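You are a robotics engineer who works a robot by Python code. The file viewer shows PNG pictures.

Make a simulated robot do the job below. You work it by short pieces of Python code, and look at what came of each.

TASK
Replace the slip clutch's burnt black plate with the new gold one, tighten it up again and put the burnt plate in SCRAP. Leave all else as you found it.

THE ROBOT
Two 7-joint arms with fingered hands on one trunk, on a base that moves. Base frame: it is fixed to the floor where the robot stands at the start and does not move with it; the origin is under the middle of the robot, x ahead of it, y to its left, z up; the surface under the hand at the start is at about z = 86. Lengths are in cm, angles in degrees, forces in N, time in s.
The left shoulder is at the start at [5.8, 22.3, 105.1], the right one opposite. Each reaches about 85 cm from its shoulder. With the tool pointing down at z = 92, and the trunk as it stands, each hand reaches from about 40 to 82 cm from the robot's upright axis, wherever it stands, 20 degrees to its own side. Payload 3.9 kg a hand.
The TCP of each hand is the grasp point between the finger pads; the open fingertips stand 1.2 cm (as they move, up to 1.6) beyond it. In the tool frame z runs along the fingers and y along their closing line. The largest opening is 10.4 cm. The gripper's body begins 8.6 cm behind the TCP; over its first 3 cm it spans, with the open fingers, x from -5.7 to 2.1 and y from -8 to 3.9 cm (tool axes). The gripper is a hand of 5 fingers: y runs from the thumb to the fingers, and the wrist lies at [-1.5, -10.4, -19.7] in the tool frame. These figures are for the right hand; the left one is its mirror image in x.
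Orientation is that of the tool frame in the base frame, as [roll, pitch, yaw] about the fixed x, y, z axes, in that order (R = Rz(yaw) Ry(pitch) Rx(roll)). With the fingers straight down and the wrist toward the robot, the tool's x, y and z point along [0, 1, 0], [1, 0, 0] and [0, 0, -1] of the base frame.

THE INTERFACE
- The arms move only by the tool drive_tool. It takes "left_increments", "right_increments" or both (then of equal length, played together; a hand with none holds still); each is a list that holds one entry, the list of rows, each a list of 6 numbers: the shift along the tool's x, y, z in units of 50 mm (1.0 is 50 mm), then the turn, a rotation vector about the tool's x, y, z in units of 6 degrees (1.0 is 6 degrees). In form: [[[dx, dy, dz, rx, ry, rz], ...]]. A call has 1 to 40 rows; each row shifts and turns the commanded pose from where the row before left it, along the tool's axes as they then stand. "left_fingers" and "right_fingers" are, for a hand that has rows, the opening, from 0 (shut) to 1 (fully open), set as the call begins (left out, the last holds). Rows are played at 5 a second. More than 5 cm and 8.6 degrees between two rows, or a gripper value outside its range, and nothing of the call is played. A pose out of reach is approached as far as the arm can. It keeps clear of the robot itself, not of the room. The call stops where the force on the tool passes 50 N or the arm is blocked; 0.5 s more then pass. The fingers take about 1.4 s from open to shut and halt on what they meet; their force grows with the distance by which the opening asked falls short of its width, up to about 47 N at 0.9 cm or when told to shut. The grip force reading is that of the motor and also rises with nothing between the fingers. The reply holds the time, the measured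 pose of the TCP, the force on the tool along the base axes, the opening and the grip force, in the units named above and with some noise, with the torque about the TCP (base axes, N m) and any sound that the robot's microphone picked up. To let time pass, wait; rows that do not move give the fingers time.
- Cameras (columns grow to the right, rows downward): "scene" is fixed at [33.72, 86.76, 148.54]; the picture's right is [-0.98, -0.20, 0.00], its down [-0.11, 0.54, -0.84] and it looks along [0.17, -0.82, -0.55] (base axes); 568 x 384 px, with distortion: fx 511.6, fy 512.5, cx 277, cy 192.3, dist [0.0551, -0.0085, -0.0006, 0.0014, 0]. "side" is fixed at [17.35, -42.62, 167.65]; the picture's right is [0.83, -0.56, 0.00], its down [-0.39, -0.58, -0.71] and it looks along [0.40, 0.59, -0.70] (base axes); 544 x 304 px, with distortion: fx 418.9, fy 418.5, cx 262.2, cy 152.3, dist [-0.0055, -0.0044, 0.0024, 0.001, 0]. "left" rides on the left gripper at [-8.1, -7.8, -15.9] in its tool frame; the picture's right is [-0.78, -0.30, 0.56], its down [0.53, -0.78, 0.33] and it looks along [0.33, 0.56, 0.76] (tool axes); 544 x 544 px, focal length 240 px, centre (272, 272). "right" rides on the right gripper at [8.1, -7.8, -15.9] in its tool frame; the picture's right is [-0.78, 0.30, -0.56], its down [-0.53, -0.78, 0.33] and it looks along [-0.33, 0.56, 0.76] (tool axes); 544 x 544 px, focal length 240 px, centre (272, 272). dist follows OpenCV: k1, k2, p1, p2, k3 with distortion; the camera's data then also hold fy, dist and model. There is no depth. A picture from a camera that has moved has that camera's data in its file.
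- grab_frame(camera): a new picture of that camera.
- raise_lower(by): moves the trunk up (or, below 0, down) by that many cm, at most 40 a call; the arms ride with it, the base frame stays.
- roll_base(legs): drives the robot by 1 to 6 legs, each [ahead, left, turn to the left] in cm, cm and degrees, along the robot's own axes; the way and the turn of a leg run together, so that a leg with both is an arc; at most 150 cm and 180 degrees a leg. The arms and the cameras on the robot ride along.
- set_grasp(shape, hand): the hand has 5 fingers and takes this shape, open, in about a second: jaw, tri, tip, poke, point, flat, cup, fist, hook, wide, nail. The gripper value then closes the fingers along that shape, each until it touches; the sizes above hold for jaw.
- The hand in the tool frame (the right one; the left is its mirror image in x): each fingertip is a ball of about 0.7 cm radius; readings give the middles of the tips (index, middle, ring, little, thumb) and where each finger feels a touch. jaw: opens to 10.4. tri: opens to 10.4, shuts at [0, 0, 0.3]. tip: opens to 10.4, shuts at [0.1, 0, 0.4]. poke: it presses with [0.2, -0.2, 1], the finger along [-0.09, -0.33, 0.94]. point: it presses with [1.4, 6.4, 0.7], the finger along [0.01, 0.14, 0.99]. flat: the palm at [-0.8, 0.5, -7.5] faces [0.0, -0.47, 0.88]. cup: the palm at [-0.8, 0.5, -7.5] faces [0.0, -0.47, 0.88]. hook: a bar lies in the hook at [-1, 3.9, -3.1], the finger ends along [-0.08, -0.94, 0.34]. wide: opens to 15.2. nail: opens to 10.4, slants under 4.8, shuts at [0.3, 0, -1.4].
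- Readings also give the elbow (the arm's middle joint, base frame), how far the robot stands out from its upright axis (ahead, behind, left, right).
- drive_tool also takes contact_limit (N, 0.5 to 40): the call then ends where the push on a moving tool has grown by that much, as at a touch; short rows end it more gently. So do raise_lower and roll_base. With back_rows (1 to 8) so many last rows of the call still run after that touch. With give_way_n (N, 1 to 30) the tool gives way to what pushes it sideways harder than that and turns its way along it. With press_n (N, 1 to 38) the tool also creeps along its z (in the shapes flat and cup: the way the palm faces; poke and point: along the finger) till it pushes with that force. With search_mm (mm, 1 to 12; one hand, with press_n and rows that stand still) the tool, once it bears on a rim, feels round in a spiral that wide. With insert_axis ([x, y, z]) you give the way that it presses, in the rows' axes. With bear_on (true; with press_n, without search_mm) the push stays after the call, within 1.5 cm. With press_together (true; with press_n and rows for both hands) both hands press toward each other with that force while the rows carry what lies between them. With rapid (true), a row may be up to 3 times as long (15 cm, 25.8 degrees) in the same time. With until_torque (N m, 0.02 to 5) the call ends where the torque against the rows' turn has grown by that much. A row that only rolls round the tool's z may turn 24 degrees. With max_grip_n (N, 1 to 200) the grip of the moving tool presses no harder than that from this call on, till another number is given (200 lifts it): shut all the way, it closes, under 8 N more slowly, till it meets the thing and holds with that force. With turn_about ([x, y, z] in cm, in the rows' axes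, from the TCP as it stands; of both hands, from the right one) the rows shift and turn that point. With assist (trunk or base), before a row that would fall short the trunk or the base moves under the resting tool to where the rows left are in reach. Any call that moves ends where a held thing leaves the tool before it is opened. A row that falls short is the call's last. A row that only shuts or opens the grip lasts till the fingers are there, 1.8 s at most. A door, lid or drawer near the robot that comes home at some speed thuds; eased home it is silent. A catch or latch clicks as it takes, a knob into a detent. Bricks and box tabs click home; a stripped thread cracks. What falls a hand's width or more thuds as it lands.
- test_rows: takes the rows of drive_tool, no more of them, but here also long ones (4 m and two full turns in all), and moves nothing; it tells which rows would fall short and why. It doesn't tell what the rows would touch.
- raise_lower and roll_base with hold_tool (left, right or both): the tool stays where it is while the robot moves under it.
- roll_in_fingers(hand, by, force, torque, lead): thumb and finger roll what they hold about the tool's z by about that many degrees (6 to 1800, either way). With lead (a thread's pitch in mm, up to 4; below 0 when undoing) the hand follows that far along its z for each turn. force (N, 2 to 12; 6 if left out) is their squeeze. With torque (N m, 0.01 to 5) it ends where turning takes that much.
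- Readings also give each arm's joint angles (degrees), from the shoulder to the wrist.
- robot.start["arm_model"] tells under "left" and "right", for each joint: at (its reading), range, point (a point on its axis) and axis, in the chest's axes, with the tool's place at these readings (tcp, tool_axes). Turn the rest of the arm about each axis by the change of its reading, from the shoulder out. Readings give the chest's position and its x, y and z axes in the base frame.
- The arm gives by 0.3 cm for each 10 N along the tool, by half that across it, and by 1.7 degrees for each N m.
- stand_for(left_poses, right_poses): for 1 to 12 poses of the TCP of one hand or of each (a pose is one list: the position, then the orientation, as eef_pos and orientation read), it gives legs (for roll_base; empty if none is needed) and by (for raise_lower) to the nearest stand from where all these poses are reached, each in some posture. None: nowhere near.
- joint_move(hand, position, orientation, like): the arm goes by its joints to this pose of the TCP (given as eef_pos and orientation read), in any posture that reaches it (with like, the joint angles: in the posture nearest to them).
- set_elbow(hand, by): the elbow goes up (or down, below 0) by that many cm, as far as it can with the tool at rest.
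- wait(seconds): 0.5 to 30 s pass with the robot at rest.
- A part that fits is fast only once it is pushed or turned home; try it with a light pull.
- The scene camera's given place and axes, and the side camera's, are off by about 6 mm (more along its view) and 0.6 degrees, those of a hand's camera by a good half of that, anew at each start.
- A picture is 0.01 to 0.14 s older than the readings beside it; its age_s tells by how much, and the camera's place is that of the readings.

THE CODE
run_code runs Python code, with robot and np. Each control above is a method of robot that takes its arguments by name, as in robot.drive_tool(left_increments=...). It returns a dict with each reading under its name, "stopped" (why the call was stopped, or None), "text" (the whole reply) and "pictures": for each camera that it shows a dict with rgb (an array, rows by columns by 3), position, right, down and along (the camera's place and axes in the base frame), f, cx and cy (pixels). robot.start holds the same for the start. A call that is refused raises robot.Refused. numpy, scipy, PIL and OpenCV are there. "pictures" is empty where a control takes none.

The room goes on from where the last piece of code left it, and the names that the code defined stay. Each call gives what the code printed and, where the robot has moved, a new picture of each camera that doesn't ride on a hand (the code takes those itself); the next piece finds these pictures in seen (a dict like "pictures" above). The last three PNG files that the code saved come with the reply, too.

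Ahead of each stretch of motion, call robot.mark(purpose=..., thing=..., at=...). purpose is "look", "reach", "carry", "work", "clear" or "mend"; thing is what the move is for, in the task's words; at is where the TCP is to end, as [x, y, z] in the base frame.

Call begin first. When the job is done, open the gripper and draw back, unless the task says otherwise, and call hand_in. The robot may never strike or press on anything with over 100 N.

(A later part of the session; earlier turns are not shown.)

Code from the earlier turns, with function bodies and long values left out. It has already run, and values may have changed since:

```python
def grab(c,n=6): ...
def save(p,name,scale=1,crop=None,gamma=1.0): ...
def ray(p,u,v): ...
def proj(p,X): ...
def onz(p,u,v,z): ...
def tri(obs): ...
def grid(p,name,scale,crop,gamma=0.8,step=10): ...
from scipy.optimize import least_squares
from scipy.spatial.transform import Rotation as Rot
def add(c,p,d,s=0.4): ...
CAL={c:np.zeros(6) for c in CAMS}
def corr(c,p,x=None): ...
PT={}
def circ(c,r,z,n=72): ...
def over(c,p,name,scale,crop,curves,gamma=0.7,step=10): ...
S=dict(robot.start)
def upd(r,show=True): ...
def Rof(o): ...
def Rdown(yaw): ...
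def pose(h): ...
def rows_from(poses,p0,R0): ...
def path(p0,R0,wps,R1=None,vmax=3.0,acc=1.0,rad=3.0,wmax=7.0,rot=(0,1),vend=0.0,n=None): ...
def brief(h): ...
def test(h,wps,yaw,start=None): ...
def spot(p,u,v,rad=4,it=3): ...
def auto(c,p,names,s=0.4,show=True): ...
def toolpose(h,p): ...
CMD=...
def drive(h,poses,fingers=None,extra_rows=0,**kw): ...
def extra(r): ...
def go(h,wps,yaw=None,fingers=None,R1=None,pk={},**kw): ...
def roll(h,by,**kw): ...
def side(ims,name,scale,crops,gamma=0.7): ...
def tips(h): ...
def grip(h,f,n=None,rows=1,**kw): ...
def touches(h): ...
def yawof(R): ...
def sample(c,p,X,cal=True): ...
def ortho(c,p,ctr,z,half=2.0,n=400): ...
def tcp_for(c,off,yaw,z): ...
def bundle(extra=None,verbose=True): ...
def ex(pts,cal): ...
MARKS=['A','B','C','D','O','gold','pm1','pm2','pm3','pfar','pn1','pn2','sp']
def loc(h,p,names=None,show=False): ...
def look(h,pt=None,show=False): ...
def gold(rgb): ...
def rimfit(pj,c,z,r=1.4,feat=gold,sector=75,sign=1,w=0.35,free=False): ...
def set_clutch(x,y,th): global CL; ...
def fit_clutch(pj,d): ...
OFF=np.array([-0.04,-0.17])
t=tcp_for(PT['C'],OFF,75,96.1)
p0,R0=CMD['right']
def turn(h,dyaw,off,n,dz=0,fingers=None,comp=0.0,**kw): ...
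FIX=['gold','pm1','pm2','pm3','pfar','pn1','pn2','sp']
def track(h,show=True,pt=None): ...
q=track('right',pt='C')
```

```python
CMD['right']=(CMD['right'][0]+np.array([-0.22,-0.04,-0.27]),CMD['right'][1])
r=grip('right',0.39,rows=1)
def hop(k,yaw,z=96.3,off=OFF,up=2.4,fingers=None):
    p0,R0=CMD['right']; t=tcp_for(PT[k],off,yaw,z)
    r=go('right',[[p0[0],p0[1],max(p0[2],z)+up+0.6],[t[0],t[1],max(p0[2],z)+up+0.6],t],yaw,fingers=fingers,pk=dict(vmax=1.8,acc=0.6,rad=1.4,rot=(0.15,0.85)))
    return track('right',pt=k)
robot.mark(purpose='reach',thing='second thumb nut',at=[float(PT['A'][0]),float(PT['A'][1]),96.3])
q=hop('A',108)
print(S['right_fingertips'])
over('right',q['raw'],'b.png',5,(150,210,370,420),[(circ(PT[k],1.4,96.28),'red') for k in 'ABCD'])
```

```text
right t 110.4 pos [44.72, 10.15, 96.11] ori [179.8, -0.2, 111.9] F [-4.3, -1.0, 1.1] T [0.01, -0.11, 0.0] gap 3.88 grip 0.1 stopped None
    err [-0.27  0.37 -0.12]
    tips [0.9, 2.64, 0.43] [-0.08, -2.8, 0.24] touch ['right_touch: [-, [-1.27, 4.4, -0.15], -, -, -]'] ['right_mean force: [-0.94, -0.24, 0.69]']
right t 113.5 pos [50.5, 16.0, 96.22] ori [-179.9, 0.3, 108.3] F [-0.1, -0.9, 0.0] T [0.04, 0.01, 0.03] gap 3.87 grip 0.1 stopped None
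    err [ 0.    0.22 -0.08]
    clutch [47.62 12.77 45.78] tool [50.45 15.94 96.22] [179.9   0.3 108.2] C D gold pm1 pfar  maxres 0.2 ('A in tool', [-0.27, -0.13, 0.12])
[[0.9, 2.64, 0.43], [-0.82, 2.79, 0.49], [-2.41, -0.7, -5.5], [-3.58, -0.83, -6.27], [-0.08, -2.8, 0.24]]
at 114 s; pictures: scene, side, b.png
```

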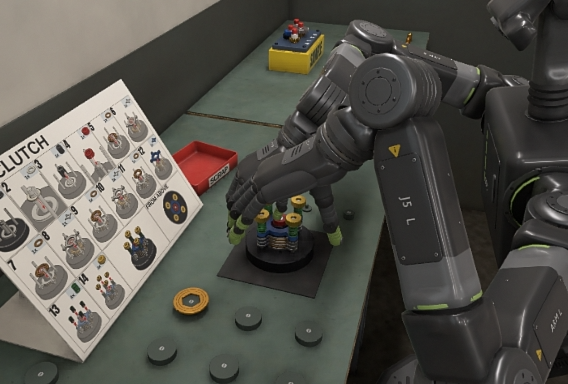

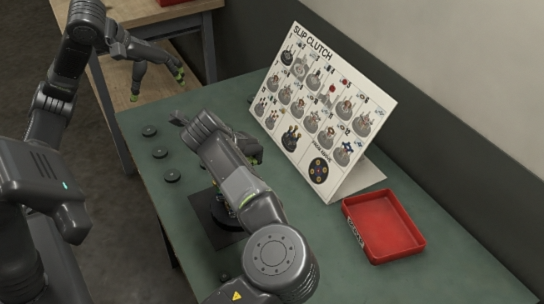

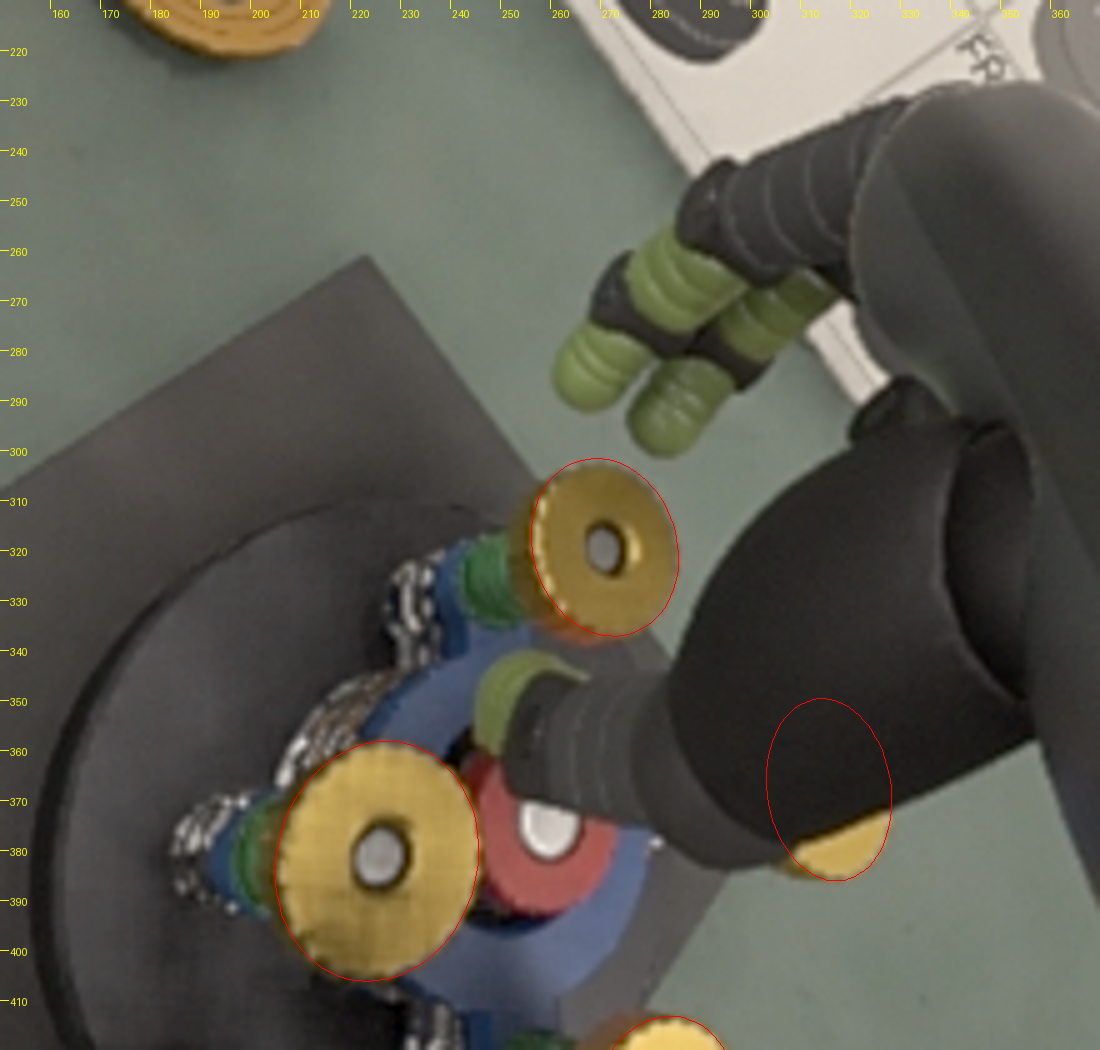

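```python
def close_on(q,k,n,off=OFF,zt=96.25,h='right',gain=1.0):
    e=q['tR'].T@(PT[k]-q['tp']); p0,R0=CMD[h]
    d=R0@np.array([e[0]-off[0],e[1]-off[1],0])*gain+np.array([0,0,zt-q['tp'][2]])
    r=drive(h,[(p0+d,R0)],0.0,extra_rows=2,max_grip_n=n); tips(h); return r
r=close_on(q,'A',24)
q=track('right',pt='A')
robot.mark(purpose='work',thing='second thumb nut: crack it loose',at=[float(PT['A'][0]),float(PT['A'][1]),96.3])
r=turn('right',34,OFF,6,comp=-0.15,until_torque=0.55)
q=track('right',pt='A')
```

```text
right t 114.6 pos [50.64, 15.57, 96.29] ori [-179.9, 0.3, 108.3] F [-0.2, -0.9, 0.1] T [0.0, -0.03, -0.02] gap 2.03 grip 23.7 stopped None
    err [ 0.03 -0.   -0.04]
    tips [0.9, 1.62, 0.41] [-0.02, -2.11, 0.26] touch ['right_touch: [[0.57, 1.11, 0.36], [-0.55, 1.09, 0.4], -, -, [-0.09, -1.52, 0.23]]'] ['right_mean force: [-0.16, -0.21, 0.07]']
    clutch [47.64 12.76 45.64] tool [50.59 15.64 96.26] [179.9   0.4 108.3] C D O gold pm1 pfar  maxres 0.8 ('A in tool', [0.03, -0.15, 0.16])
right t 116.4 pos [51.26, 15.7, 96.45] ori [179.6, 0.3, 141.8] F [12.4, 4.1, 2.9] T [-0.01, -0.05, -0.06] gap 1.19 grip 23.8 stopped None
    err [0.61 0.15 0.12]
    tips [1.14, 1.11, 0.26] [-0.91, 0.4, -0.43] touch ['right_touch: [[0.92, 0.65, 0.28], -, -, -, [-0.82, 0.26, 0.09]]'] []
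    clutch [47.63 12.67 45.86] tool [51.17 15.59 96.53] [179.7   0.3 141.8] B C D O gold pm1 pm2 pm3 pfar pn2  maxres 0.9 ('A in tool', [0.57, -0.5, 0.42])
at 116 s; pictures: scene, side
```

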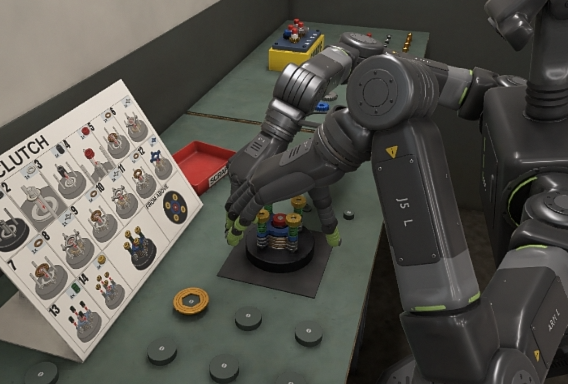

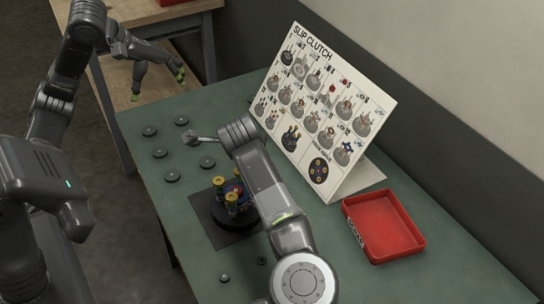

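```python
robot.mark(purpose='reach',thing='third thumb nut',at=[float(PT['D'][0]),float(PT['D'][1]),96.3])
r=grip('right',0.39,rows=1)
q=hop('D',118)
print(S['right_fingertips'])
print({k:rimfit(q,PT[k],96.3) for k in 'ABCD'})
over('right',q['raw'],'b.png',5,(150,210,370,420),[(circ(PT[k],1.4,96.28),'red') for k in 'ABCD'])
```

```text
right t 118.1 pos [51.12, 15.7, 96.52] ori [179.6, 0.3, 141.8] F [0.7, 0.4, -0.2] T [-0.01, 0.01, 0.0] gap 4.29 grip 0.1 stopped None
    err [0.47 0.15 0.19]
    tips [0.9, 2.81, 0.36] [0.02, -2.88, 0.31] touch [] ['right_mean force: [4.29, 2.32, 0.4]']
right t 120.3 pos [45.0, 15.55, 96.33] ori [180.0, 0.0, 118.1] F [-0.6, -0.4, 0.9] T [0.0, -0.05, 0.01] gap 4.18 grip 0.1 stopped None
    err [ 0.11 -0.02  0.03]
    clutch [47.55 12.78 45.86] tool [44.93 15.51 96.39] [-1.80e+02  1.00e-01  1.18e+02] O gold pm1 pm2 pm3 pfar pn1  maxres 0.5 ('D in tool', [0.17, -0.19, 0.29])
[[0.94, 2.72, 0.46], [-0.83, 2.74, 0.38], [-2.52, -0.78, -5.56], [-3.58, -0.81, -6.2], [-0.11, -2.73, 0.36]]
{'A': (96.344, 12), 'B': (96.39, 10), 'C': (96.382, 8), 'D': (96.373, 11)}
at 120 s; pictures: scene, side, b.png
```

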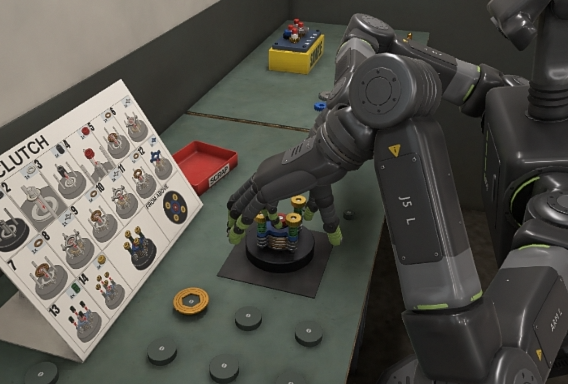

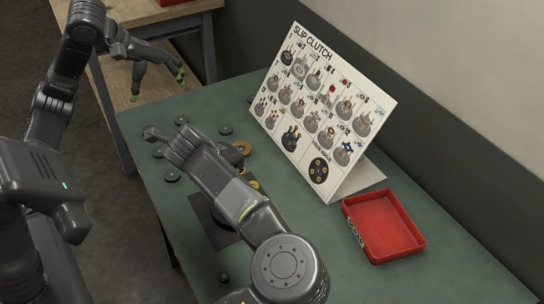

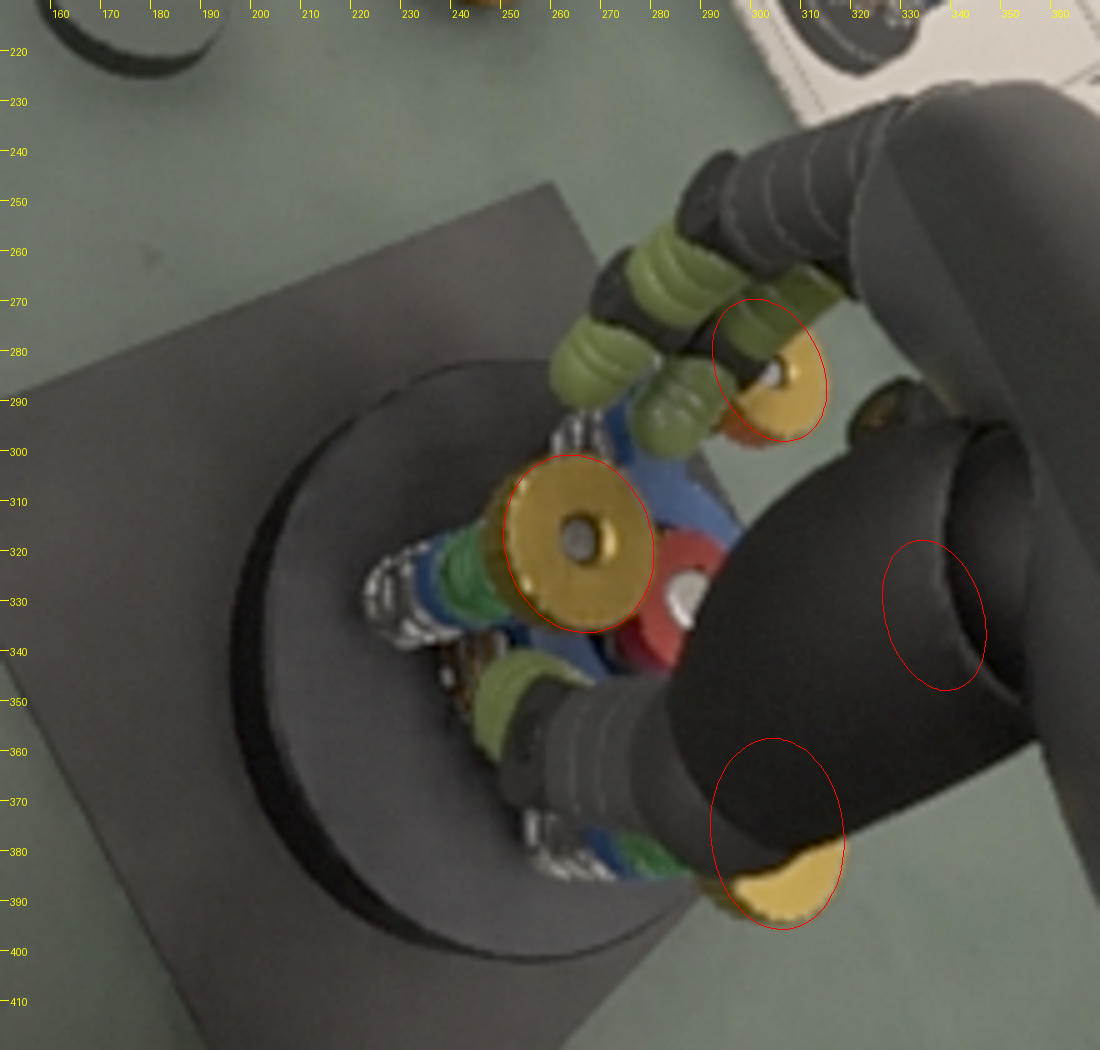

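```python
r=close_on(q,'D',20,zt=96.2,off=(-0.02,-0.17))
robot.mark(purpose='work',thing='third thumb nut: crack it loose',at=[float(PT['D'][0]),float(PT['D'][1]),96.2])
r=turn('right',32,OFF,6,comp=-0.05,until_torque=0.55)
q=track('right',pt='D')
```

```text
right t 121.5 pos [44.81, 15.57, 95.97] ori [180.0, 0.0, 118.1] F [1.4, 0.5, 0.3] T [-0.02, 0.02, -0.02] gap 2.37 grip 6.6 stopped None
    err [ 0.03 -0.16 -0.14]
    tips [0.94, 1.54, 0.34] [-0.04, -2.33, 0.29] touch ['right_touch: [[0.69, 1.05, 0.38], [-0.6, 1.13, 0.5], -, -, [-0.11, -1.63, 0.28]]'] ['right_mean force: [0.05, -0.04, 0.07]']
right t 123.2 pos [44.77, 15.55, 95.98] ori [-179.8, 0.4, 149.7] F [0.3, -3.1, 0.9] T [0.01, 0.01, -0.25] gap 1.84 grip 19.8 stopped None
    err [ 0.03 -0.21 -0.13]
    tips [0.94, 1.54, 0.34] [0.54, -1.92, 0.27] touch ['right_touch: [[0.7, 1.15, 0.46], [-0.66, 1.01, 0.28], -, -, [0.42, -1.4, 0.37]]'] []
    clutch [47.58 12.8  45.92] tool [44.85 15.58 96.03] [-180.     0.4  149.7] C gold pm1 pm2 pm3 pfar pn1 pn2  maxres 0.2 ('D in tool', [0.13, -0.08, -0.07])
at 123 s; pictures: scene, side
```

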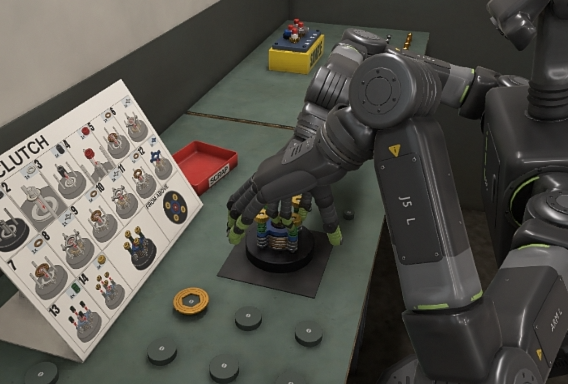

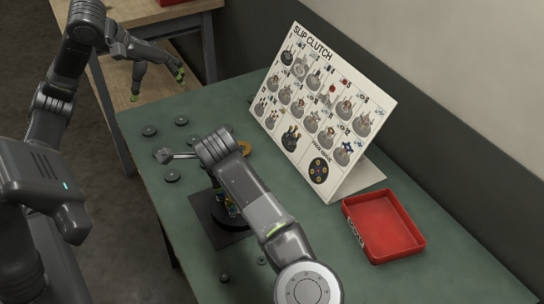

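```python
print([l for l in S['text'].split('\n') if 'allow' in l])
r=turn('right',9,OFF,3,comp=-0.03,until_torque=0.35,fingers=0.0,max_grip_n=27)
q=track('right',pt='D')
print([l for l in S['text'].split('\n') if 'allow' in l])
```

```text
["right joints allow a turn about the tool's z of: [90.0, -10.0]"]
right t 124.4 pos [44.5, 15.77, 96.1] ori [-180.0, 0.0, 158.9] F [-6.2, -0.7, 0.4] T [0.04, -0.02, -0.27] gap 1.64 grip 26.6 stopped None
    err [-0.23  0.01 -0.01]
    tips [0.84, 1.23, 0.35] [0.18, -1.87, 0.26] touch ['right_touch: [[0.63, 0.78, 0.3], [-0.61, 1.2, 0.43], -, -, [0.01, -1.5, 0.27]]'] []
    clutch [47.58 12.8  45.92] tool [44.4  15.82 96.14] [-1.799e+02 -1.000e-01  1.589e+02] pm1 pm2 pm3 pfar pn1 pn2  maxres 0.2 ('D in tool', [-0.37, -0.11, 0.04])
["right joints allow a turn about the tool's z of: [100.0, 0.0]"]
at 124 s; pictures: scene, side
```

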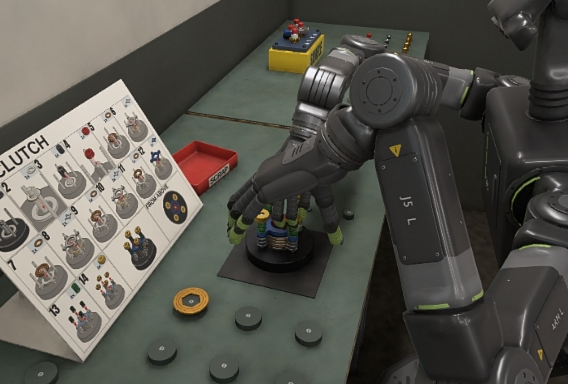

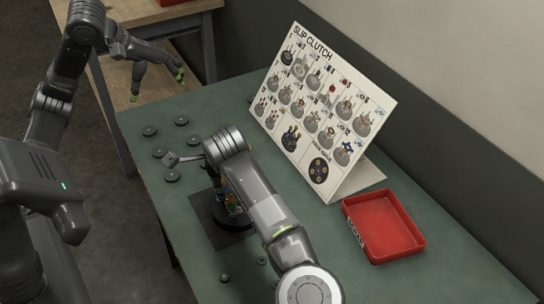

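```python
r=grip('right',0.38,rows=1)
r=go('right',[tcp_for(PT['D'],OFF,120,96.25)],120,pk=dict(wmax=8))
q=track('right',pt='D')
over('right',q['raw'],'b.png',5,(150,210,370,420),[(circ(PT[k],1.4,96.28),'red') for k in 'ABCD'])
```

```text
right t 126.8 pos [44.45, 15.77, 96.09] ori [-179.9, -0.2, 158.8] F [-0.5, 0.1, 0.0] T [-0.03, 0.02, -0.01] gap 3.96 grip 0.1 stopped None
    err [-0.28  0.01 -0.02]
    tips [0.91, 2.56, 0.36] [0.08, -2.89, 0.28] touch [] ['right_mean force: [-0.79, -0.1, -0.06]']
right t 128.8 pos [44.96, 15.58, 96.21] ori [-179.9, 0.3, 119.8] F [0.7, -0.3, -0.7] T [-0.04, -0.02, -0.01] gap 3.95 grip 0.0 stopped None
    err [ 0.13 -0.12 -0.04]
    clutch [47.56 12.74 45.69] tool [44.8  15.64 96.23] [180.    0.2 119.9] A gold pm1 pm2 pm3 pfar pn1  maxres 0.5 ('D in tool', [-0.04, -0.14, 0.13])
at 129 s; pictures: scene, side, b.png
```

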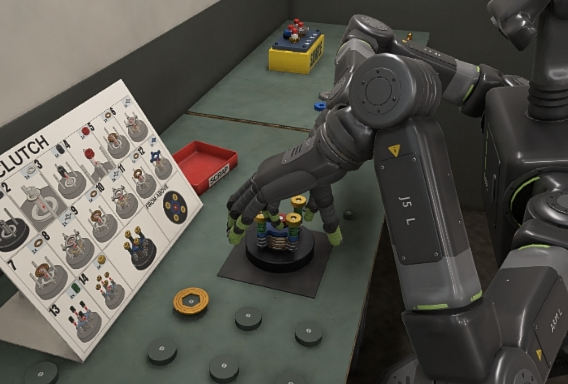

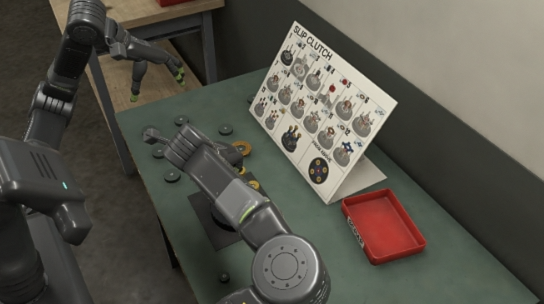

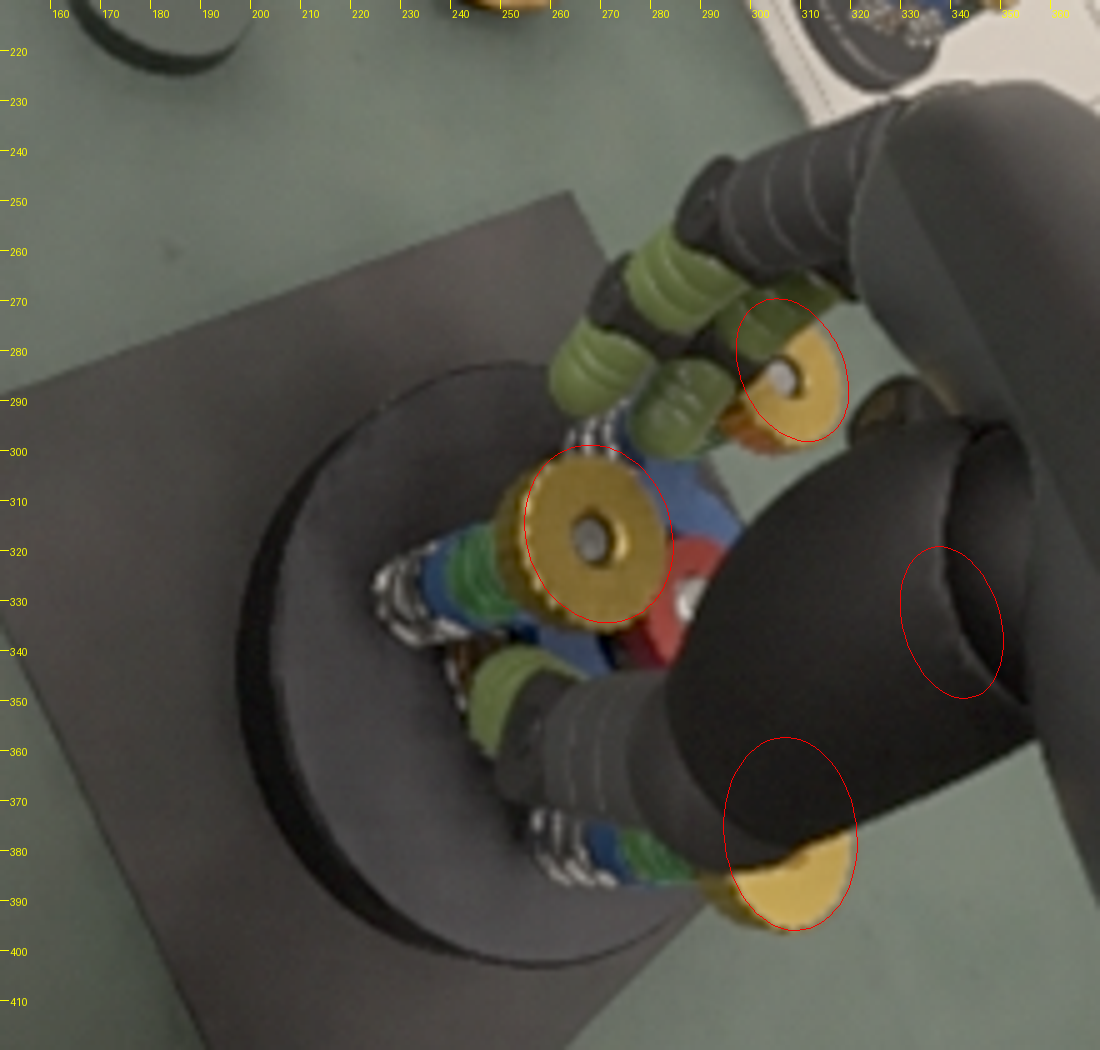

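```python
r=close_on(q,'D',27,zt=96.2,off=(-0.02,-0.17))
r=turn('right',22,OFF,4,comp=-0.12,until_torque=0.55)
q=track('right',pt='D')
```

```text
right t 130.6 pos [44.78, 15.75, 96.21] ori [-179.9, 0.1, 120.2] F [-0.8, 2.0, -0.2] T [0.01, -0.03, 0.01] gap 1.86 grip 24.5 stopped None
    err [-0.09  0.06 -0.01]
    tips [0.86, 1.38, 0.27] [-0.05, -1.86, 0.27] touch ['right_touch: [[0.59, 1.09, 0.31], [-0.74, 1.15, 0.36], -, -, [-0.05, -1.29, 0.27]]'] ['right_mean force: [-0.15, 0.59, 0.38]']
right t 131.9 pos [44.96, 15.63, 96.24] ori [-179.9, 0.2, 142.0] F [-2.7, -1.6, 1.2] T [0.01, 0.03, -0.12] gap 1.64 grip 27.3 stopped None
    err [ 0.05 -0.03  0.02]
    tips [0.66, 1.44, 0.44] [0.49, -1.95, 0.3] touch ['right_touch: [[0.58, 1.08, 0.37], [-0.74, 1.02, 0.27], -, -, [0.35, -1.51, 0.31]]'] []
    clutch [47.59 12.77 45.66] tool [44.86 15.63 96.26] [-179.9    0.3  142. ] C gold pm1 pm2 pm3 pfar pn1 pn2  maxres 0.3 ('D in tool', [0.07, -0.13, 0.16])
at 132 s; pictures: scene, side
```

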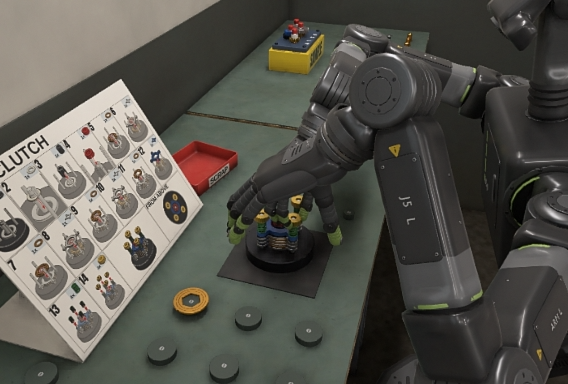

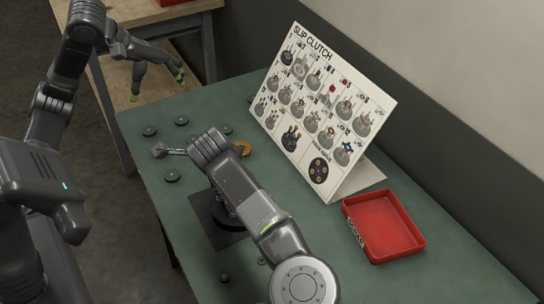

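```python
r=turn('right',14,OFF,3,comp=0.0,until_torque=0.45)
q=track('right',pt='D'); print(S['right_fingertips'][1])
```

```text
right t 133.1 pos [45.04, 15.5, 96.32] ori [-179.9, 0.0, 155.7] F [-2.9, -3.7, 1.2] T [-0.03, 0.0, -0.35] gap 1.57 grip 26.6 stopped None
    err [ 0.17 -0.17  0.1 ]
    tips [1.08, 1.43, 0.43] [0.4, -1.92, 0.25] touch ['right_touch: [[0.81, 1.09, 0.42], [-0.73, 0.94, 0.24], -, -, [0.25, -1.32, 0.28]]'] []
    clutch [47.59 12.77 45.66] tool [44.86 15.52 96.25] [-179.9   -0.   155.5] pm1 pm2 pm3 pfar pn1 pn2  maxres 0.3 ('D in tool', [0.13, -0.01, 0.15])
[-1.01, 1.36, 0.29]
at 133 s; pictures: scene, side
```

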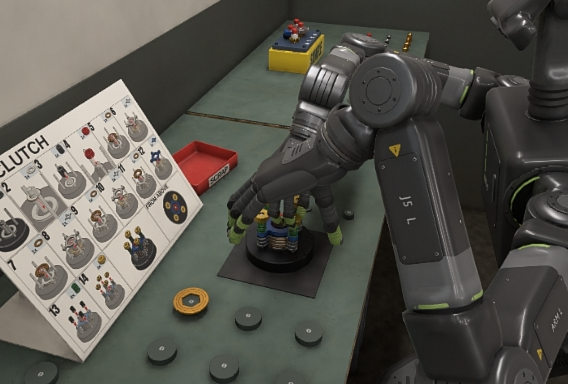

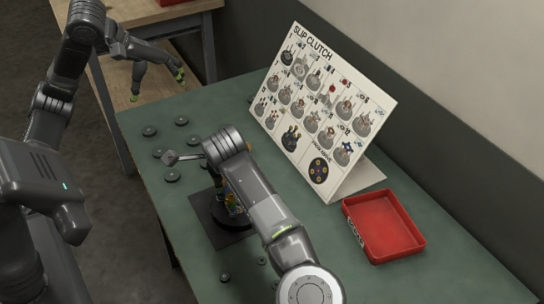

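```python
r=turn('right',7,OFF,3,comp=0.0,until_torque=0.4,fingers=0.0,max_grip_n=38)
q=track('right',pt='D'); print(S['right_fingertips'][1]); print(r['text'])
over('right',q['raw'],'b.png',6,(190,250,350,400),[])
```

```text
right t 134.6 pos [44.98, 16.36, 96.36] ori [179.9, 0.2, 163.5] F [1.8, 11.0, 1.3] T [0.03, -0.02, -0.08] gap 0.01 grip 38.5 stopped stopped in row 3 (right hand): the held thing left the tool; the commanded pose is now the measured one
    ['stopped in row 3 (right hand): the held thing left the tool; the commanded pose is now the measured one']
    tips [0.7, -0.11, 0.12] [-1.19, 1.28, -0.92] touch ['right_touch: [[0.66, -0.44, 0.19], -, -, -, -]'] []
    clutch [47.59 12.77 45.66] tool [44.82 16.32 96.2 ] [179.8   0.3 163.4] pm1 pm2 pm3 pfar pn1 pn2  maxres 0.3 ('D in tool', [-0.13, -0.75, 0.09])
[-0.86, 0.56, 0.28]
clock: 134.6
left_eef_pos: [41.94, 37.04, 109.98]
left_orientation: [-180.0, 0.1, 89.9]
left_force: [0.7, 0.0, 0.5]
left_torque: [0.02, -0.01, 0.04]
left_finger_gap: 10.36
left_grasp_force: 0.0
left_shape: jaw
left_fingertips: [[-0.56, 5.77, 0.34], [1.07, 5.86, 0.36], [2.8, 5.92, -0.05], [4.32, 5.68, -1.88], [0.05, -5.84, 0.16]]
left_joint angles: [94.9, 65.7, -28.3, 110.8, 81.8, -116.2, 34.2]
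left_elbow: [20.25, 51.81, 105.01]
right_eef_pos: [44.98, 16.36, 96.36]
right_orientation: [179.9, 0.2, 163.5]
right_force: [1.8, 11.0, 1.3]
right_torque: [0.03, -0.02, -0.08]
right_finger_gap: 0.01
right_grasp_force: 38.5
right_shape: tri
right_fingertips: [[0.7, -0.11, 0.12], [-0.86, 0.56, 0.28], [-2.64, -0.38, -6.54], [-3.62, -0.49, -7.09], [-1.19, 1.28, -0.92]]
right_touch: [[0.66, -0.44, 0.19], -, -, -, -]
right_joint angles: [109.5, 6.4, -81.2, 89.0, -87.9, 63.3, -168.1]
right_elbow: [37.85, -23.89, 110.52]
right joints allow a turn about the tool's z of: [110.0, 0.0]
trunk travel left (down, up): [-17.3, 21.9]
robot x, y, heading: [-0.0, 0.06, 0.0]
stands out: [51.5, 42.4, 59.9, 29.5]
chest position: [2.21, 0.44, 105.37]
chest axes: [[0.9851, -0.0005, -0.172], [-0.0002, 1.0, -0.004], [0.172, 0.004, 0.9851]]
stopped in row 3 (right hand): the held thing left the tool; the commanded pose is now the measured one
at 135 s; pictures: scene, side, b.png
```

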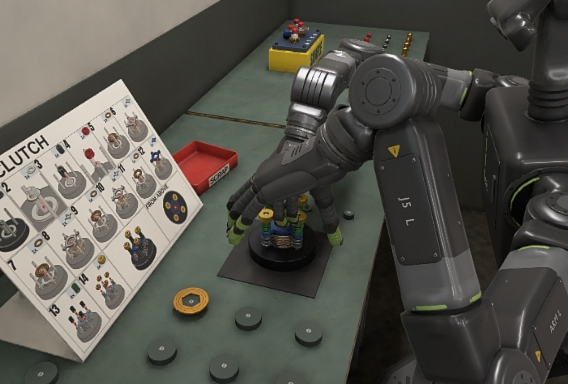

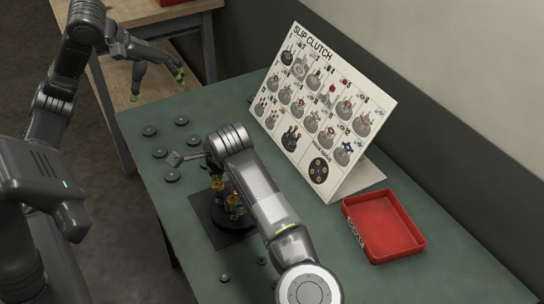

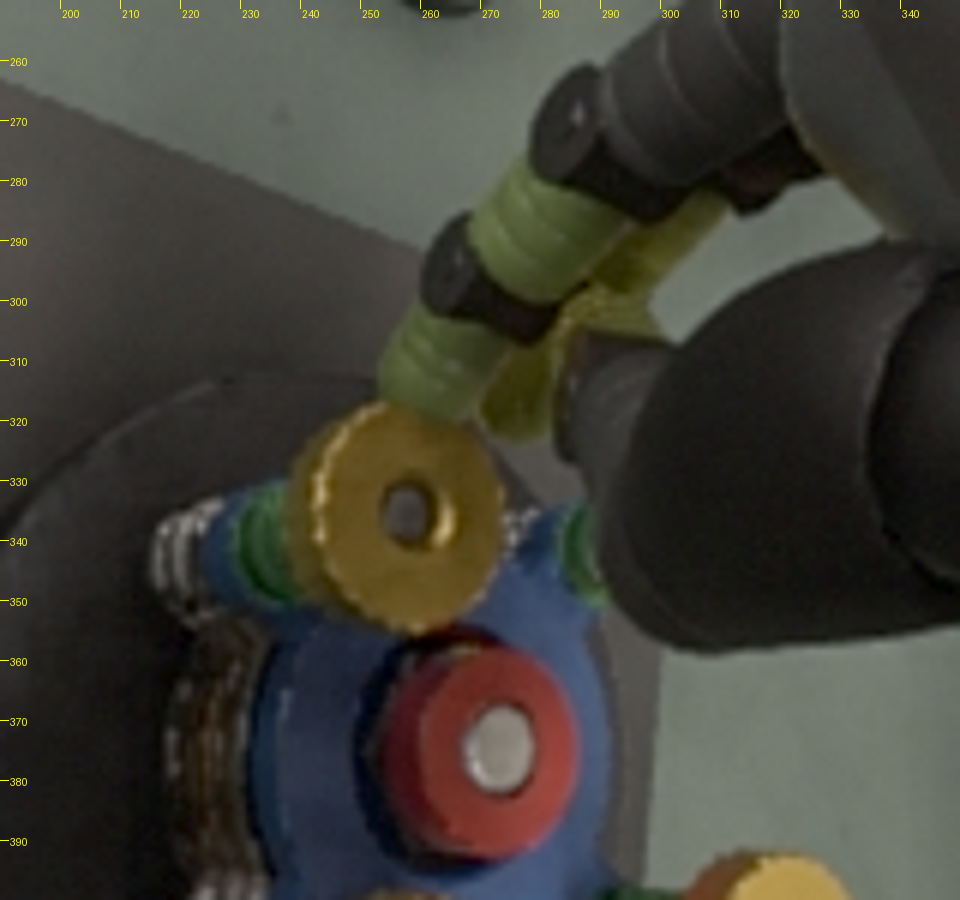

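```python
robot.mark(purpose='mend',thing='third thumb nut: lift clear',at=[45.0,16.6,99.0])
p0,R0=CMD['right']
r=go('right',[p0+R0[:,1]*0.3+[0,0,0.6],p0+R0[:,1]*0.3+[0,0,3.0],[47.5,13.0,99.6]],125,fingers=0.1,pk=dict(vmax=1.5,acc=0.5,rad=1.2,rot=(0.3,1)))
q=look('right',None,True)
over('right',q['raw'],'b.png',4,(130,200,400,470),[(circ(PT[k],1.4,96.28),'red') for k in 'ABCD'])
ps=grab('scene',1)
over('scene',ps,'a.png',12,(235,180,330,270),[(circ(PT[k],1.4,96.28),'red') for k in 'ABCD']+[(circ(PT['O'],6.4,88.4),'white')])
```

```text
right t 137.8 pos [47.43, 12.62, 99.67] ori [-179.9, 0.1, 125.8] F [0.7, 0.8, 0.0] T [-0.05, 0.04, -0.01] gap 0.92 grip 0.1 stopped None
    err [-0.07 -0.38  0.07]
   loc [ 0.04 -0.01 -0.06  0.03 -0.    0.01] {'gold': [0.1, 0.1], 'pm1': [-0.1, 0.0], 'pm2': [0.3, 0.1], 'pm3': [-0.2, -0.2], 'pfar': [-0.0, -0.1]}
    seen tool [47.39 12.67 99.57] [-1.800e+02  1.000e-01  1.256e+02] marks 5
at 138 s; pictures: scene, side, b.png, a.png
```

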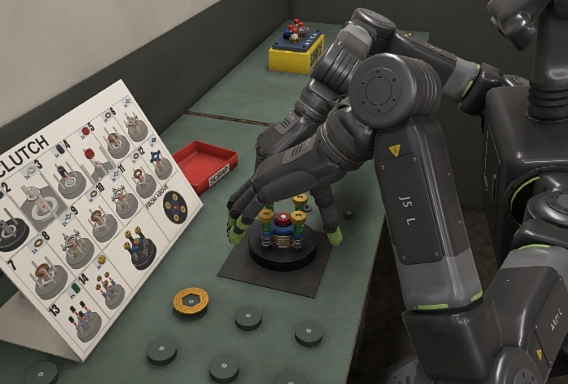

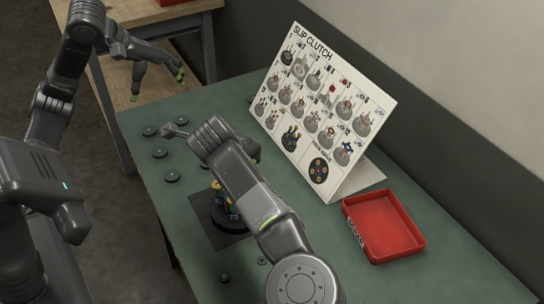

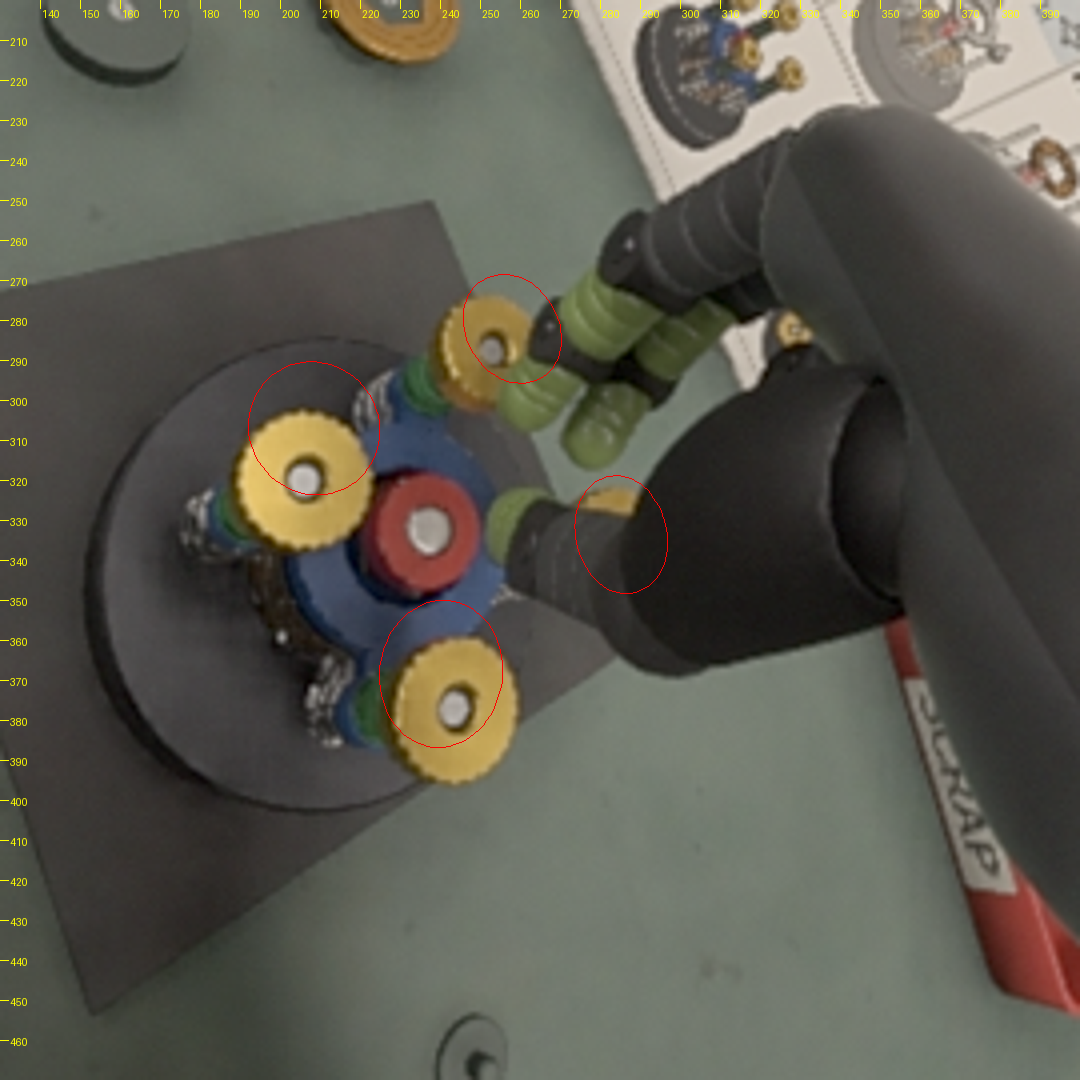

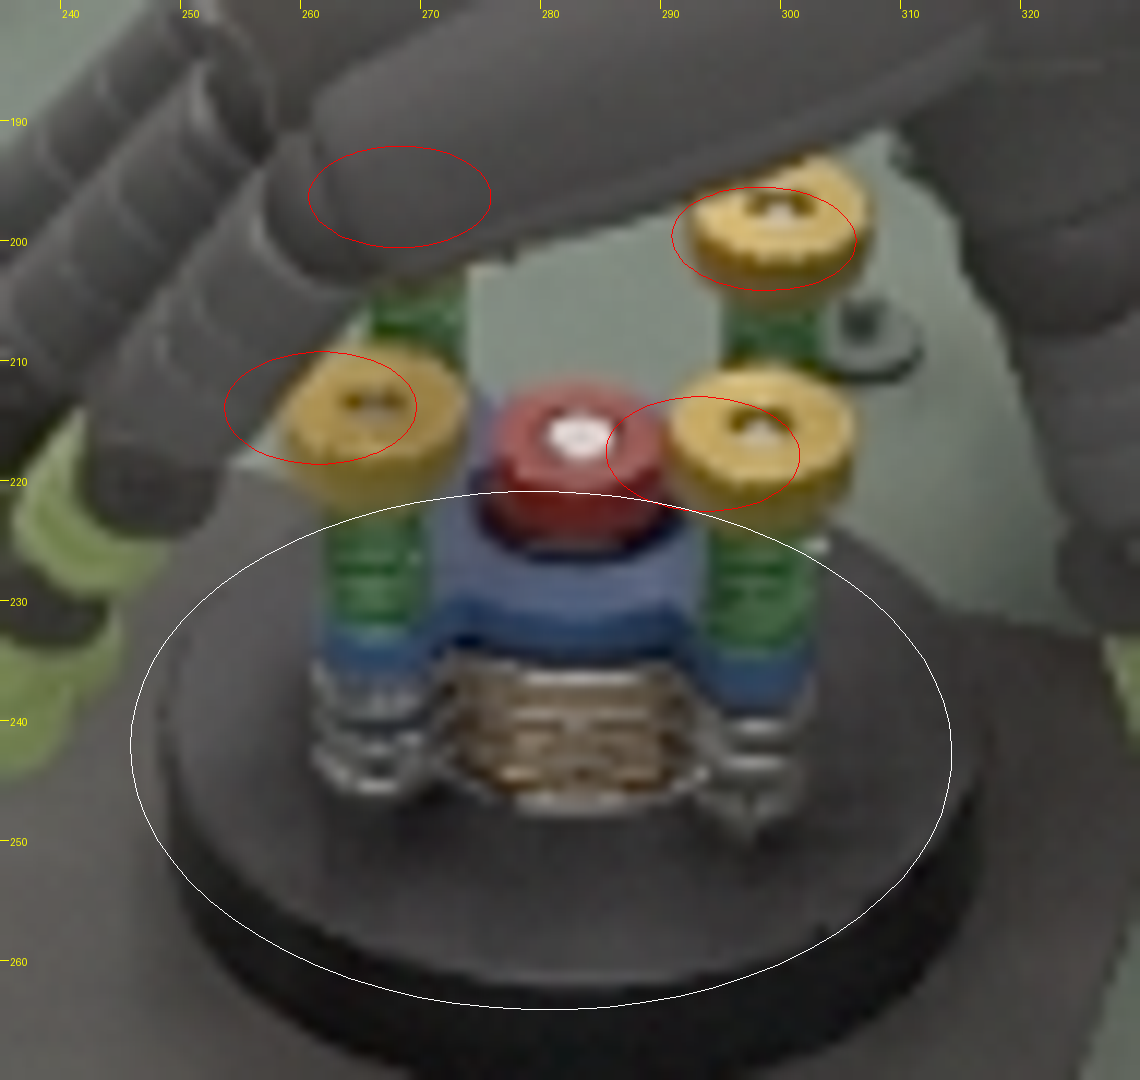

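```python
d={k:spot(q,130+u/4,200+v/4,4.5) for k,(u,v) in dict(A=(491,350),C=(454,708),D=(305,481)).items()}
d['O']=spot(q,130+428/4,200+530/4,7.5)
fit_clutch(q,d)
q=track('right',pt='B')
print({k:rimfit(q,PT[k],96.3) for k in 'ABCD'})
ims=[ortho(None,q,PT[k],96.3) if False else sample(None,q,np.stack([PT[k][0]+np.meshgrid(np.linspace(2,-2,400),np.linspace(2,-2,400),indexing='ij')[0],PT[k][1]+np.meshgrid(np.linspace(2,-2,400),np.linspace(2,-2,400),indexing='ij')[1],np.full((400,400),96.3)],-1),False) for k in 'ACD']
save({'rgb':np.hstack(ims)},'a.png',1,gamma=0.8)
```

```text
clutch [47.19 12.24 52.43] res [ 0.1  0.1 -0.1  0.   0.1  0.2 -0.1 -0.3]
    clutch [47.21 12.23 51.68] tool [47.41 12.68 99.55] [-1.800e+02  1.000e-01  1.256e+02] A C D O gold pm1 pm2 pm3 pfar pn1  maxres 0.5 ('B in tool', [-4.09, 0.67, 3.46])
{'A': (96.213, 12), 'B': (96.319, 1), 'C': (96.401, 19), 'D': (96.375, 15)}
at 138 s; pictures: a.png
```

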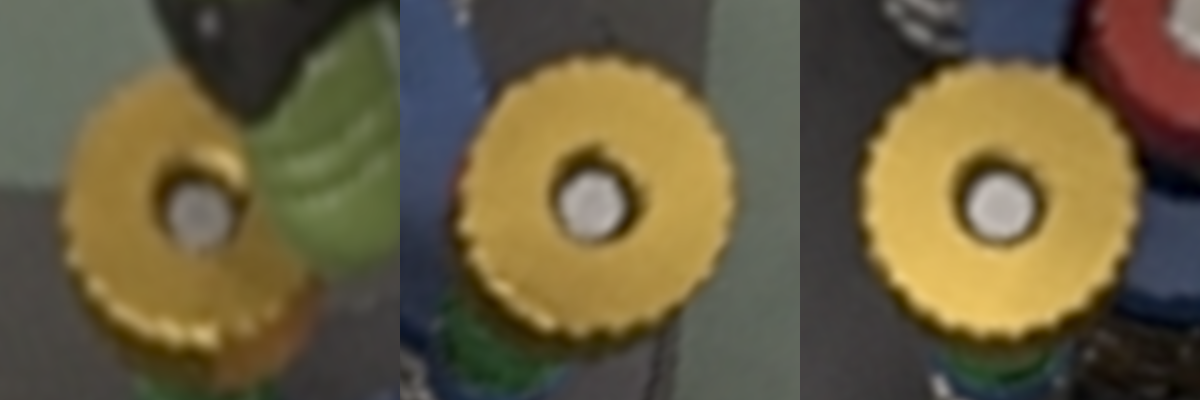

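```python
CMD['right']=(CMD['right'][0]+np.array([-0.08,-0.3,0.0]),Rot.from_euler('z',0.6,degrees=True).as_matrix()@CMD['right'][1])
robot.mark(purpose='reach',thing='fourth thumb nut',at=[float(PT['B'][0]),float(PT['B'][1]),96.2])
t=tcp_for(PT['B'],OFF,106,96.2)
r=go('right',[t+[0,0,3.2],t],106,fingers=0.38,pk=dict(vmax=1.2,acc=0.4,rad=1.2,rot=(0,0.6)))
q=track('right',pt='B')
over('right',q['raw'],'b.png',5,(130,210,350,420),[(circ(PT[k],1.4,96.28),'red') for k in 'ABCD'])
```

```text
right t 139.9 pos [50.56, 9.9, 96.04] ori [179.6, 0.3, 105.8] F [-0.7, 0.2, -0.6] T [-0.02, -0.03, 0.0] gap 3.8 grip 0.0 stopped None
    err [ 0.06  0.07 -0.16]
    clutch [47.2  12.23 52.11] tool [50.49  9.93 96.02] [179.6   0.2 105.7] A C D O gold pfar  maxres 0.6 ('B in tool', [-0.11, -0.18, -0.08])
at 140 s; pictures: scene, side, b.png
```

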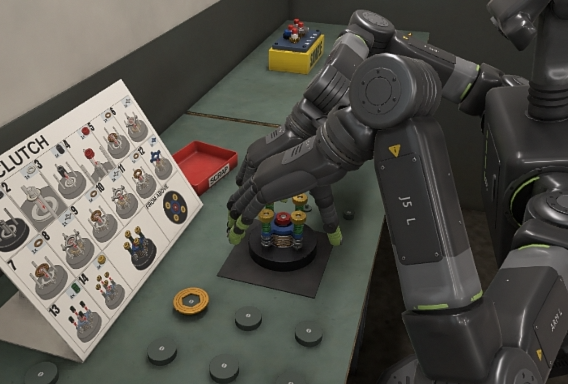

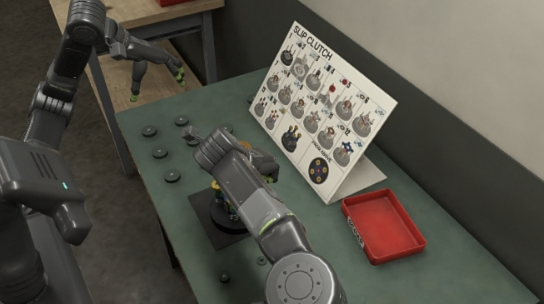

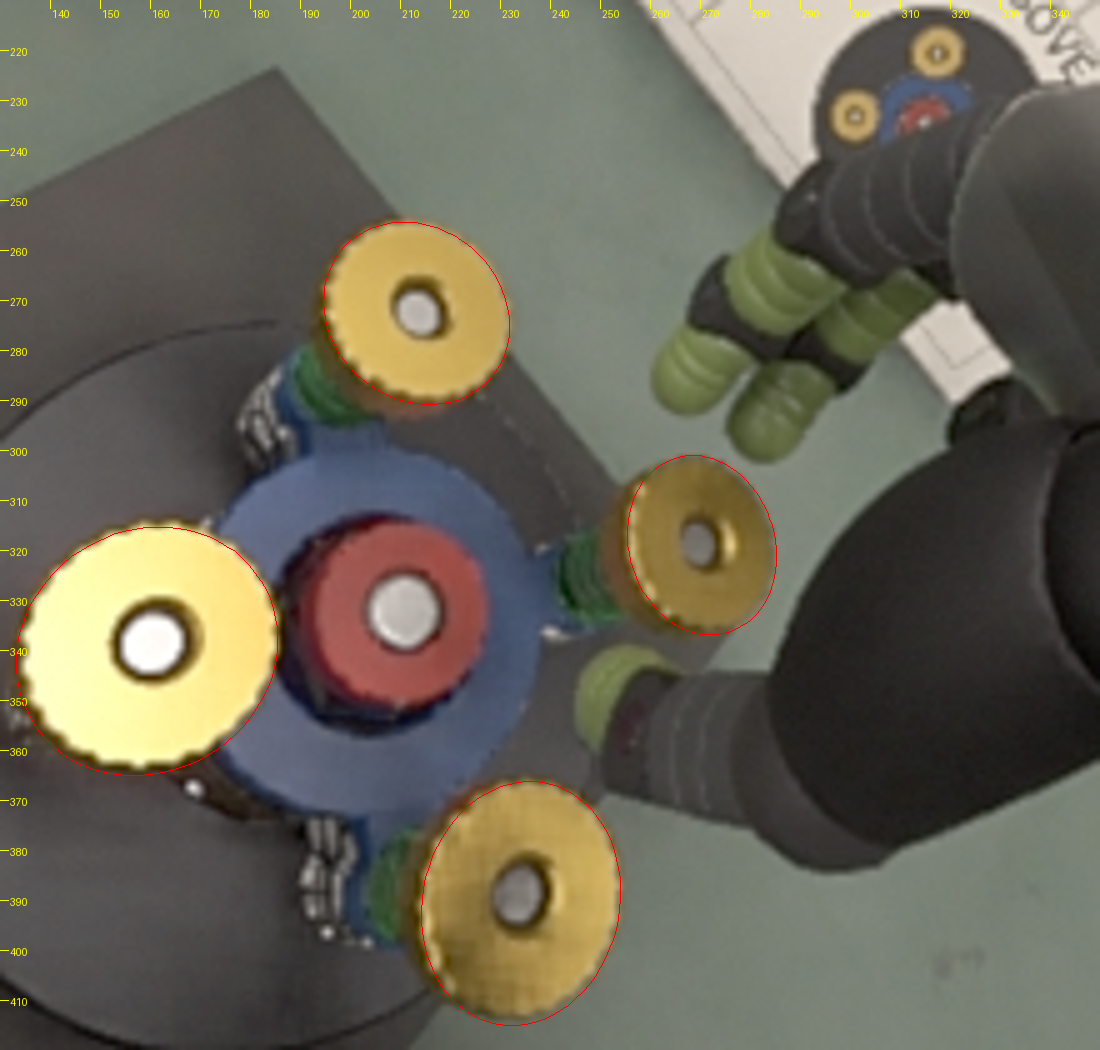

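```python
def close_on(q,k,n,off=OFF,zt=96.25,h='right',gain=1.0,f=0.0,rows=2):
    e=q['tR'].T@((PT[k] if isinstance(k,str) else k)-q['tp']); p0,R0=CMD[h]
    d=R0@np.array([e[0]-off[0],e[1]-off[1],0])*gain+np.array([0,0,zt-q['tp'][2]])
    r=drive(h,[(p0+d,R0)],f,extra_rows=rows,max_grip_n=n); tips(h); return r
r=close_on(q,'B',32,zt=96.1,off=(-0.04,-0.17),f=0.19,rows=4)
```

```text
right t 141.4 pos [50.45, 9.72, 96.01] ori [179.7, 0.3, 105.9] F [-5.5, -2.3, -0.2] T [-0.03, 0.02, 0.03] gap 1.97 grip 9.3 stopped None
    err [-0.07 -0.04 -0.27]
    tips [0.95, 1.59, 0.3] [0.05, -1.91, 0.24] touch ['right_touch: [[0.6, 1.14, 0.32], [-0.7, 1.22, 0.26], -, -, [-0.03, -1.4, 0.25]]'] ['right_mean force: [-3.41, -0.87, 0.34]']
at 141 s; pictures: scene, side
```

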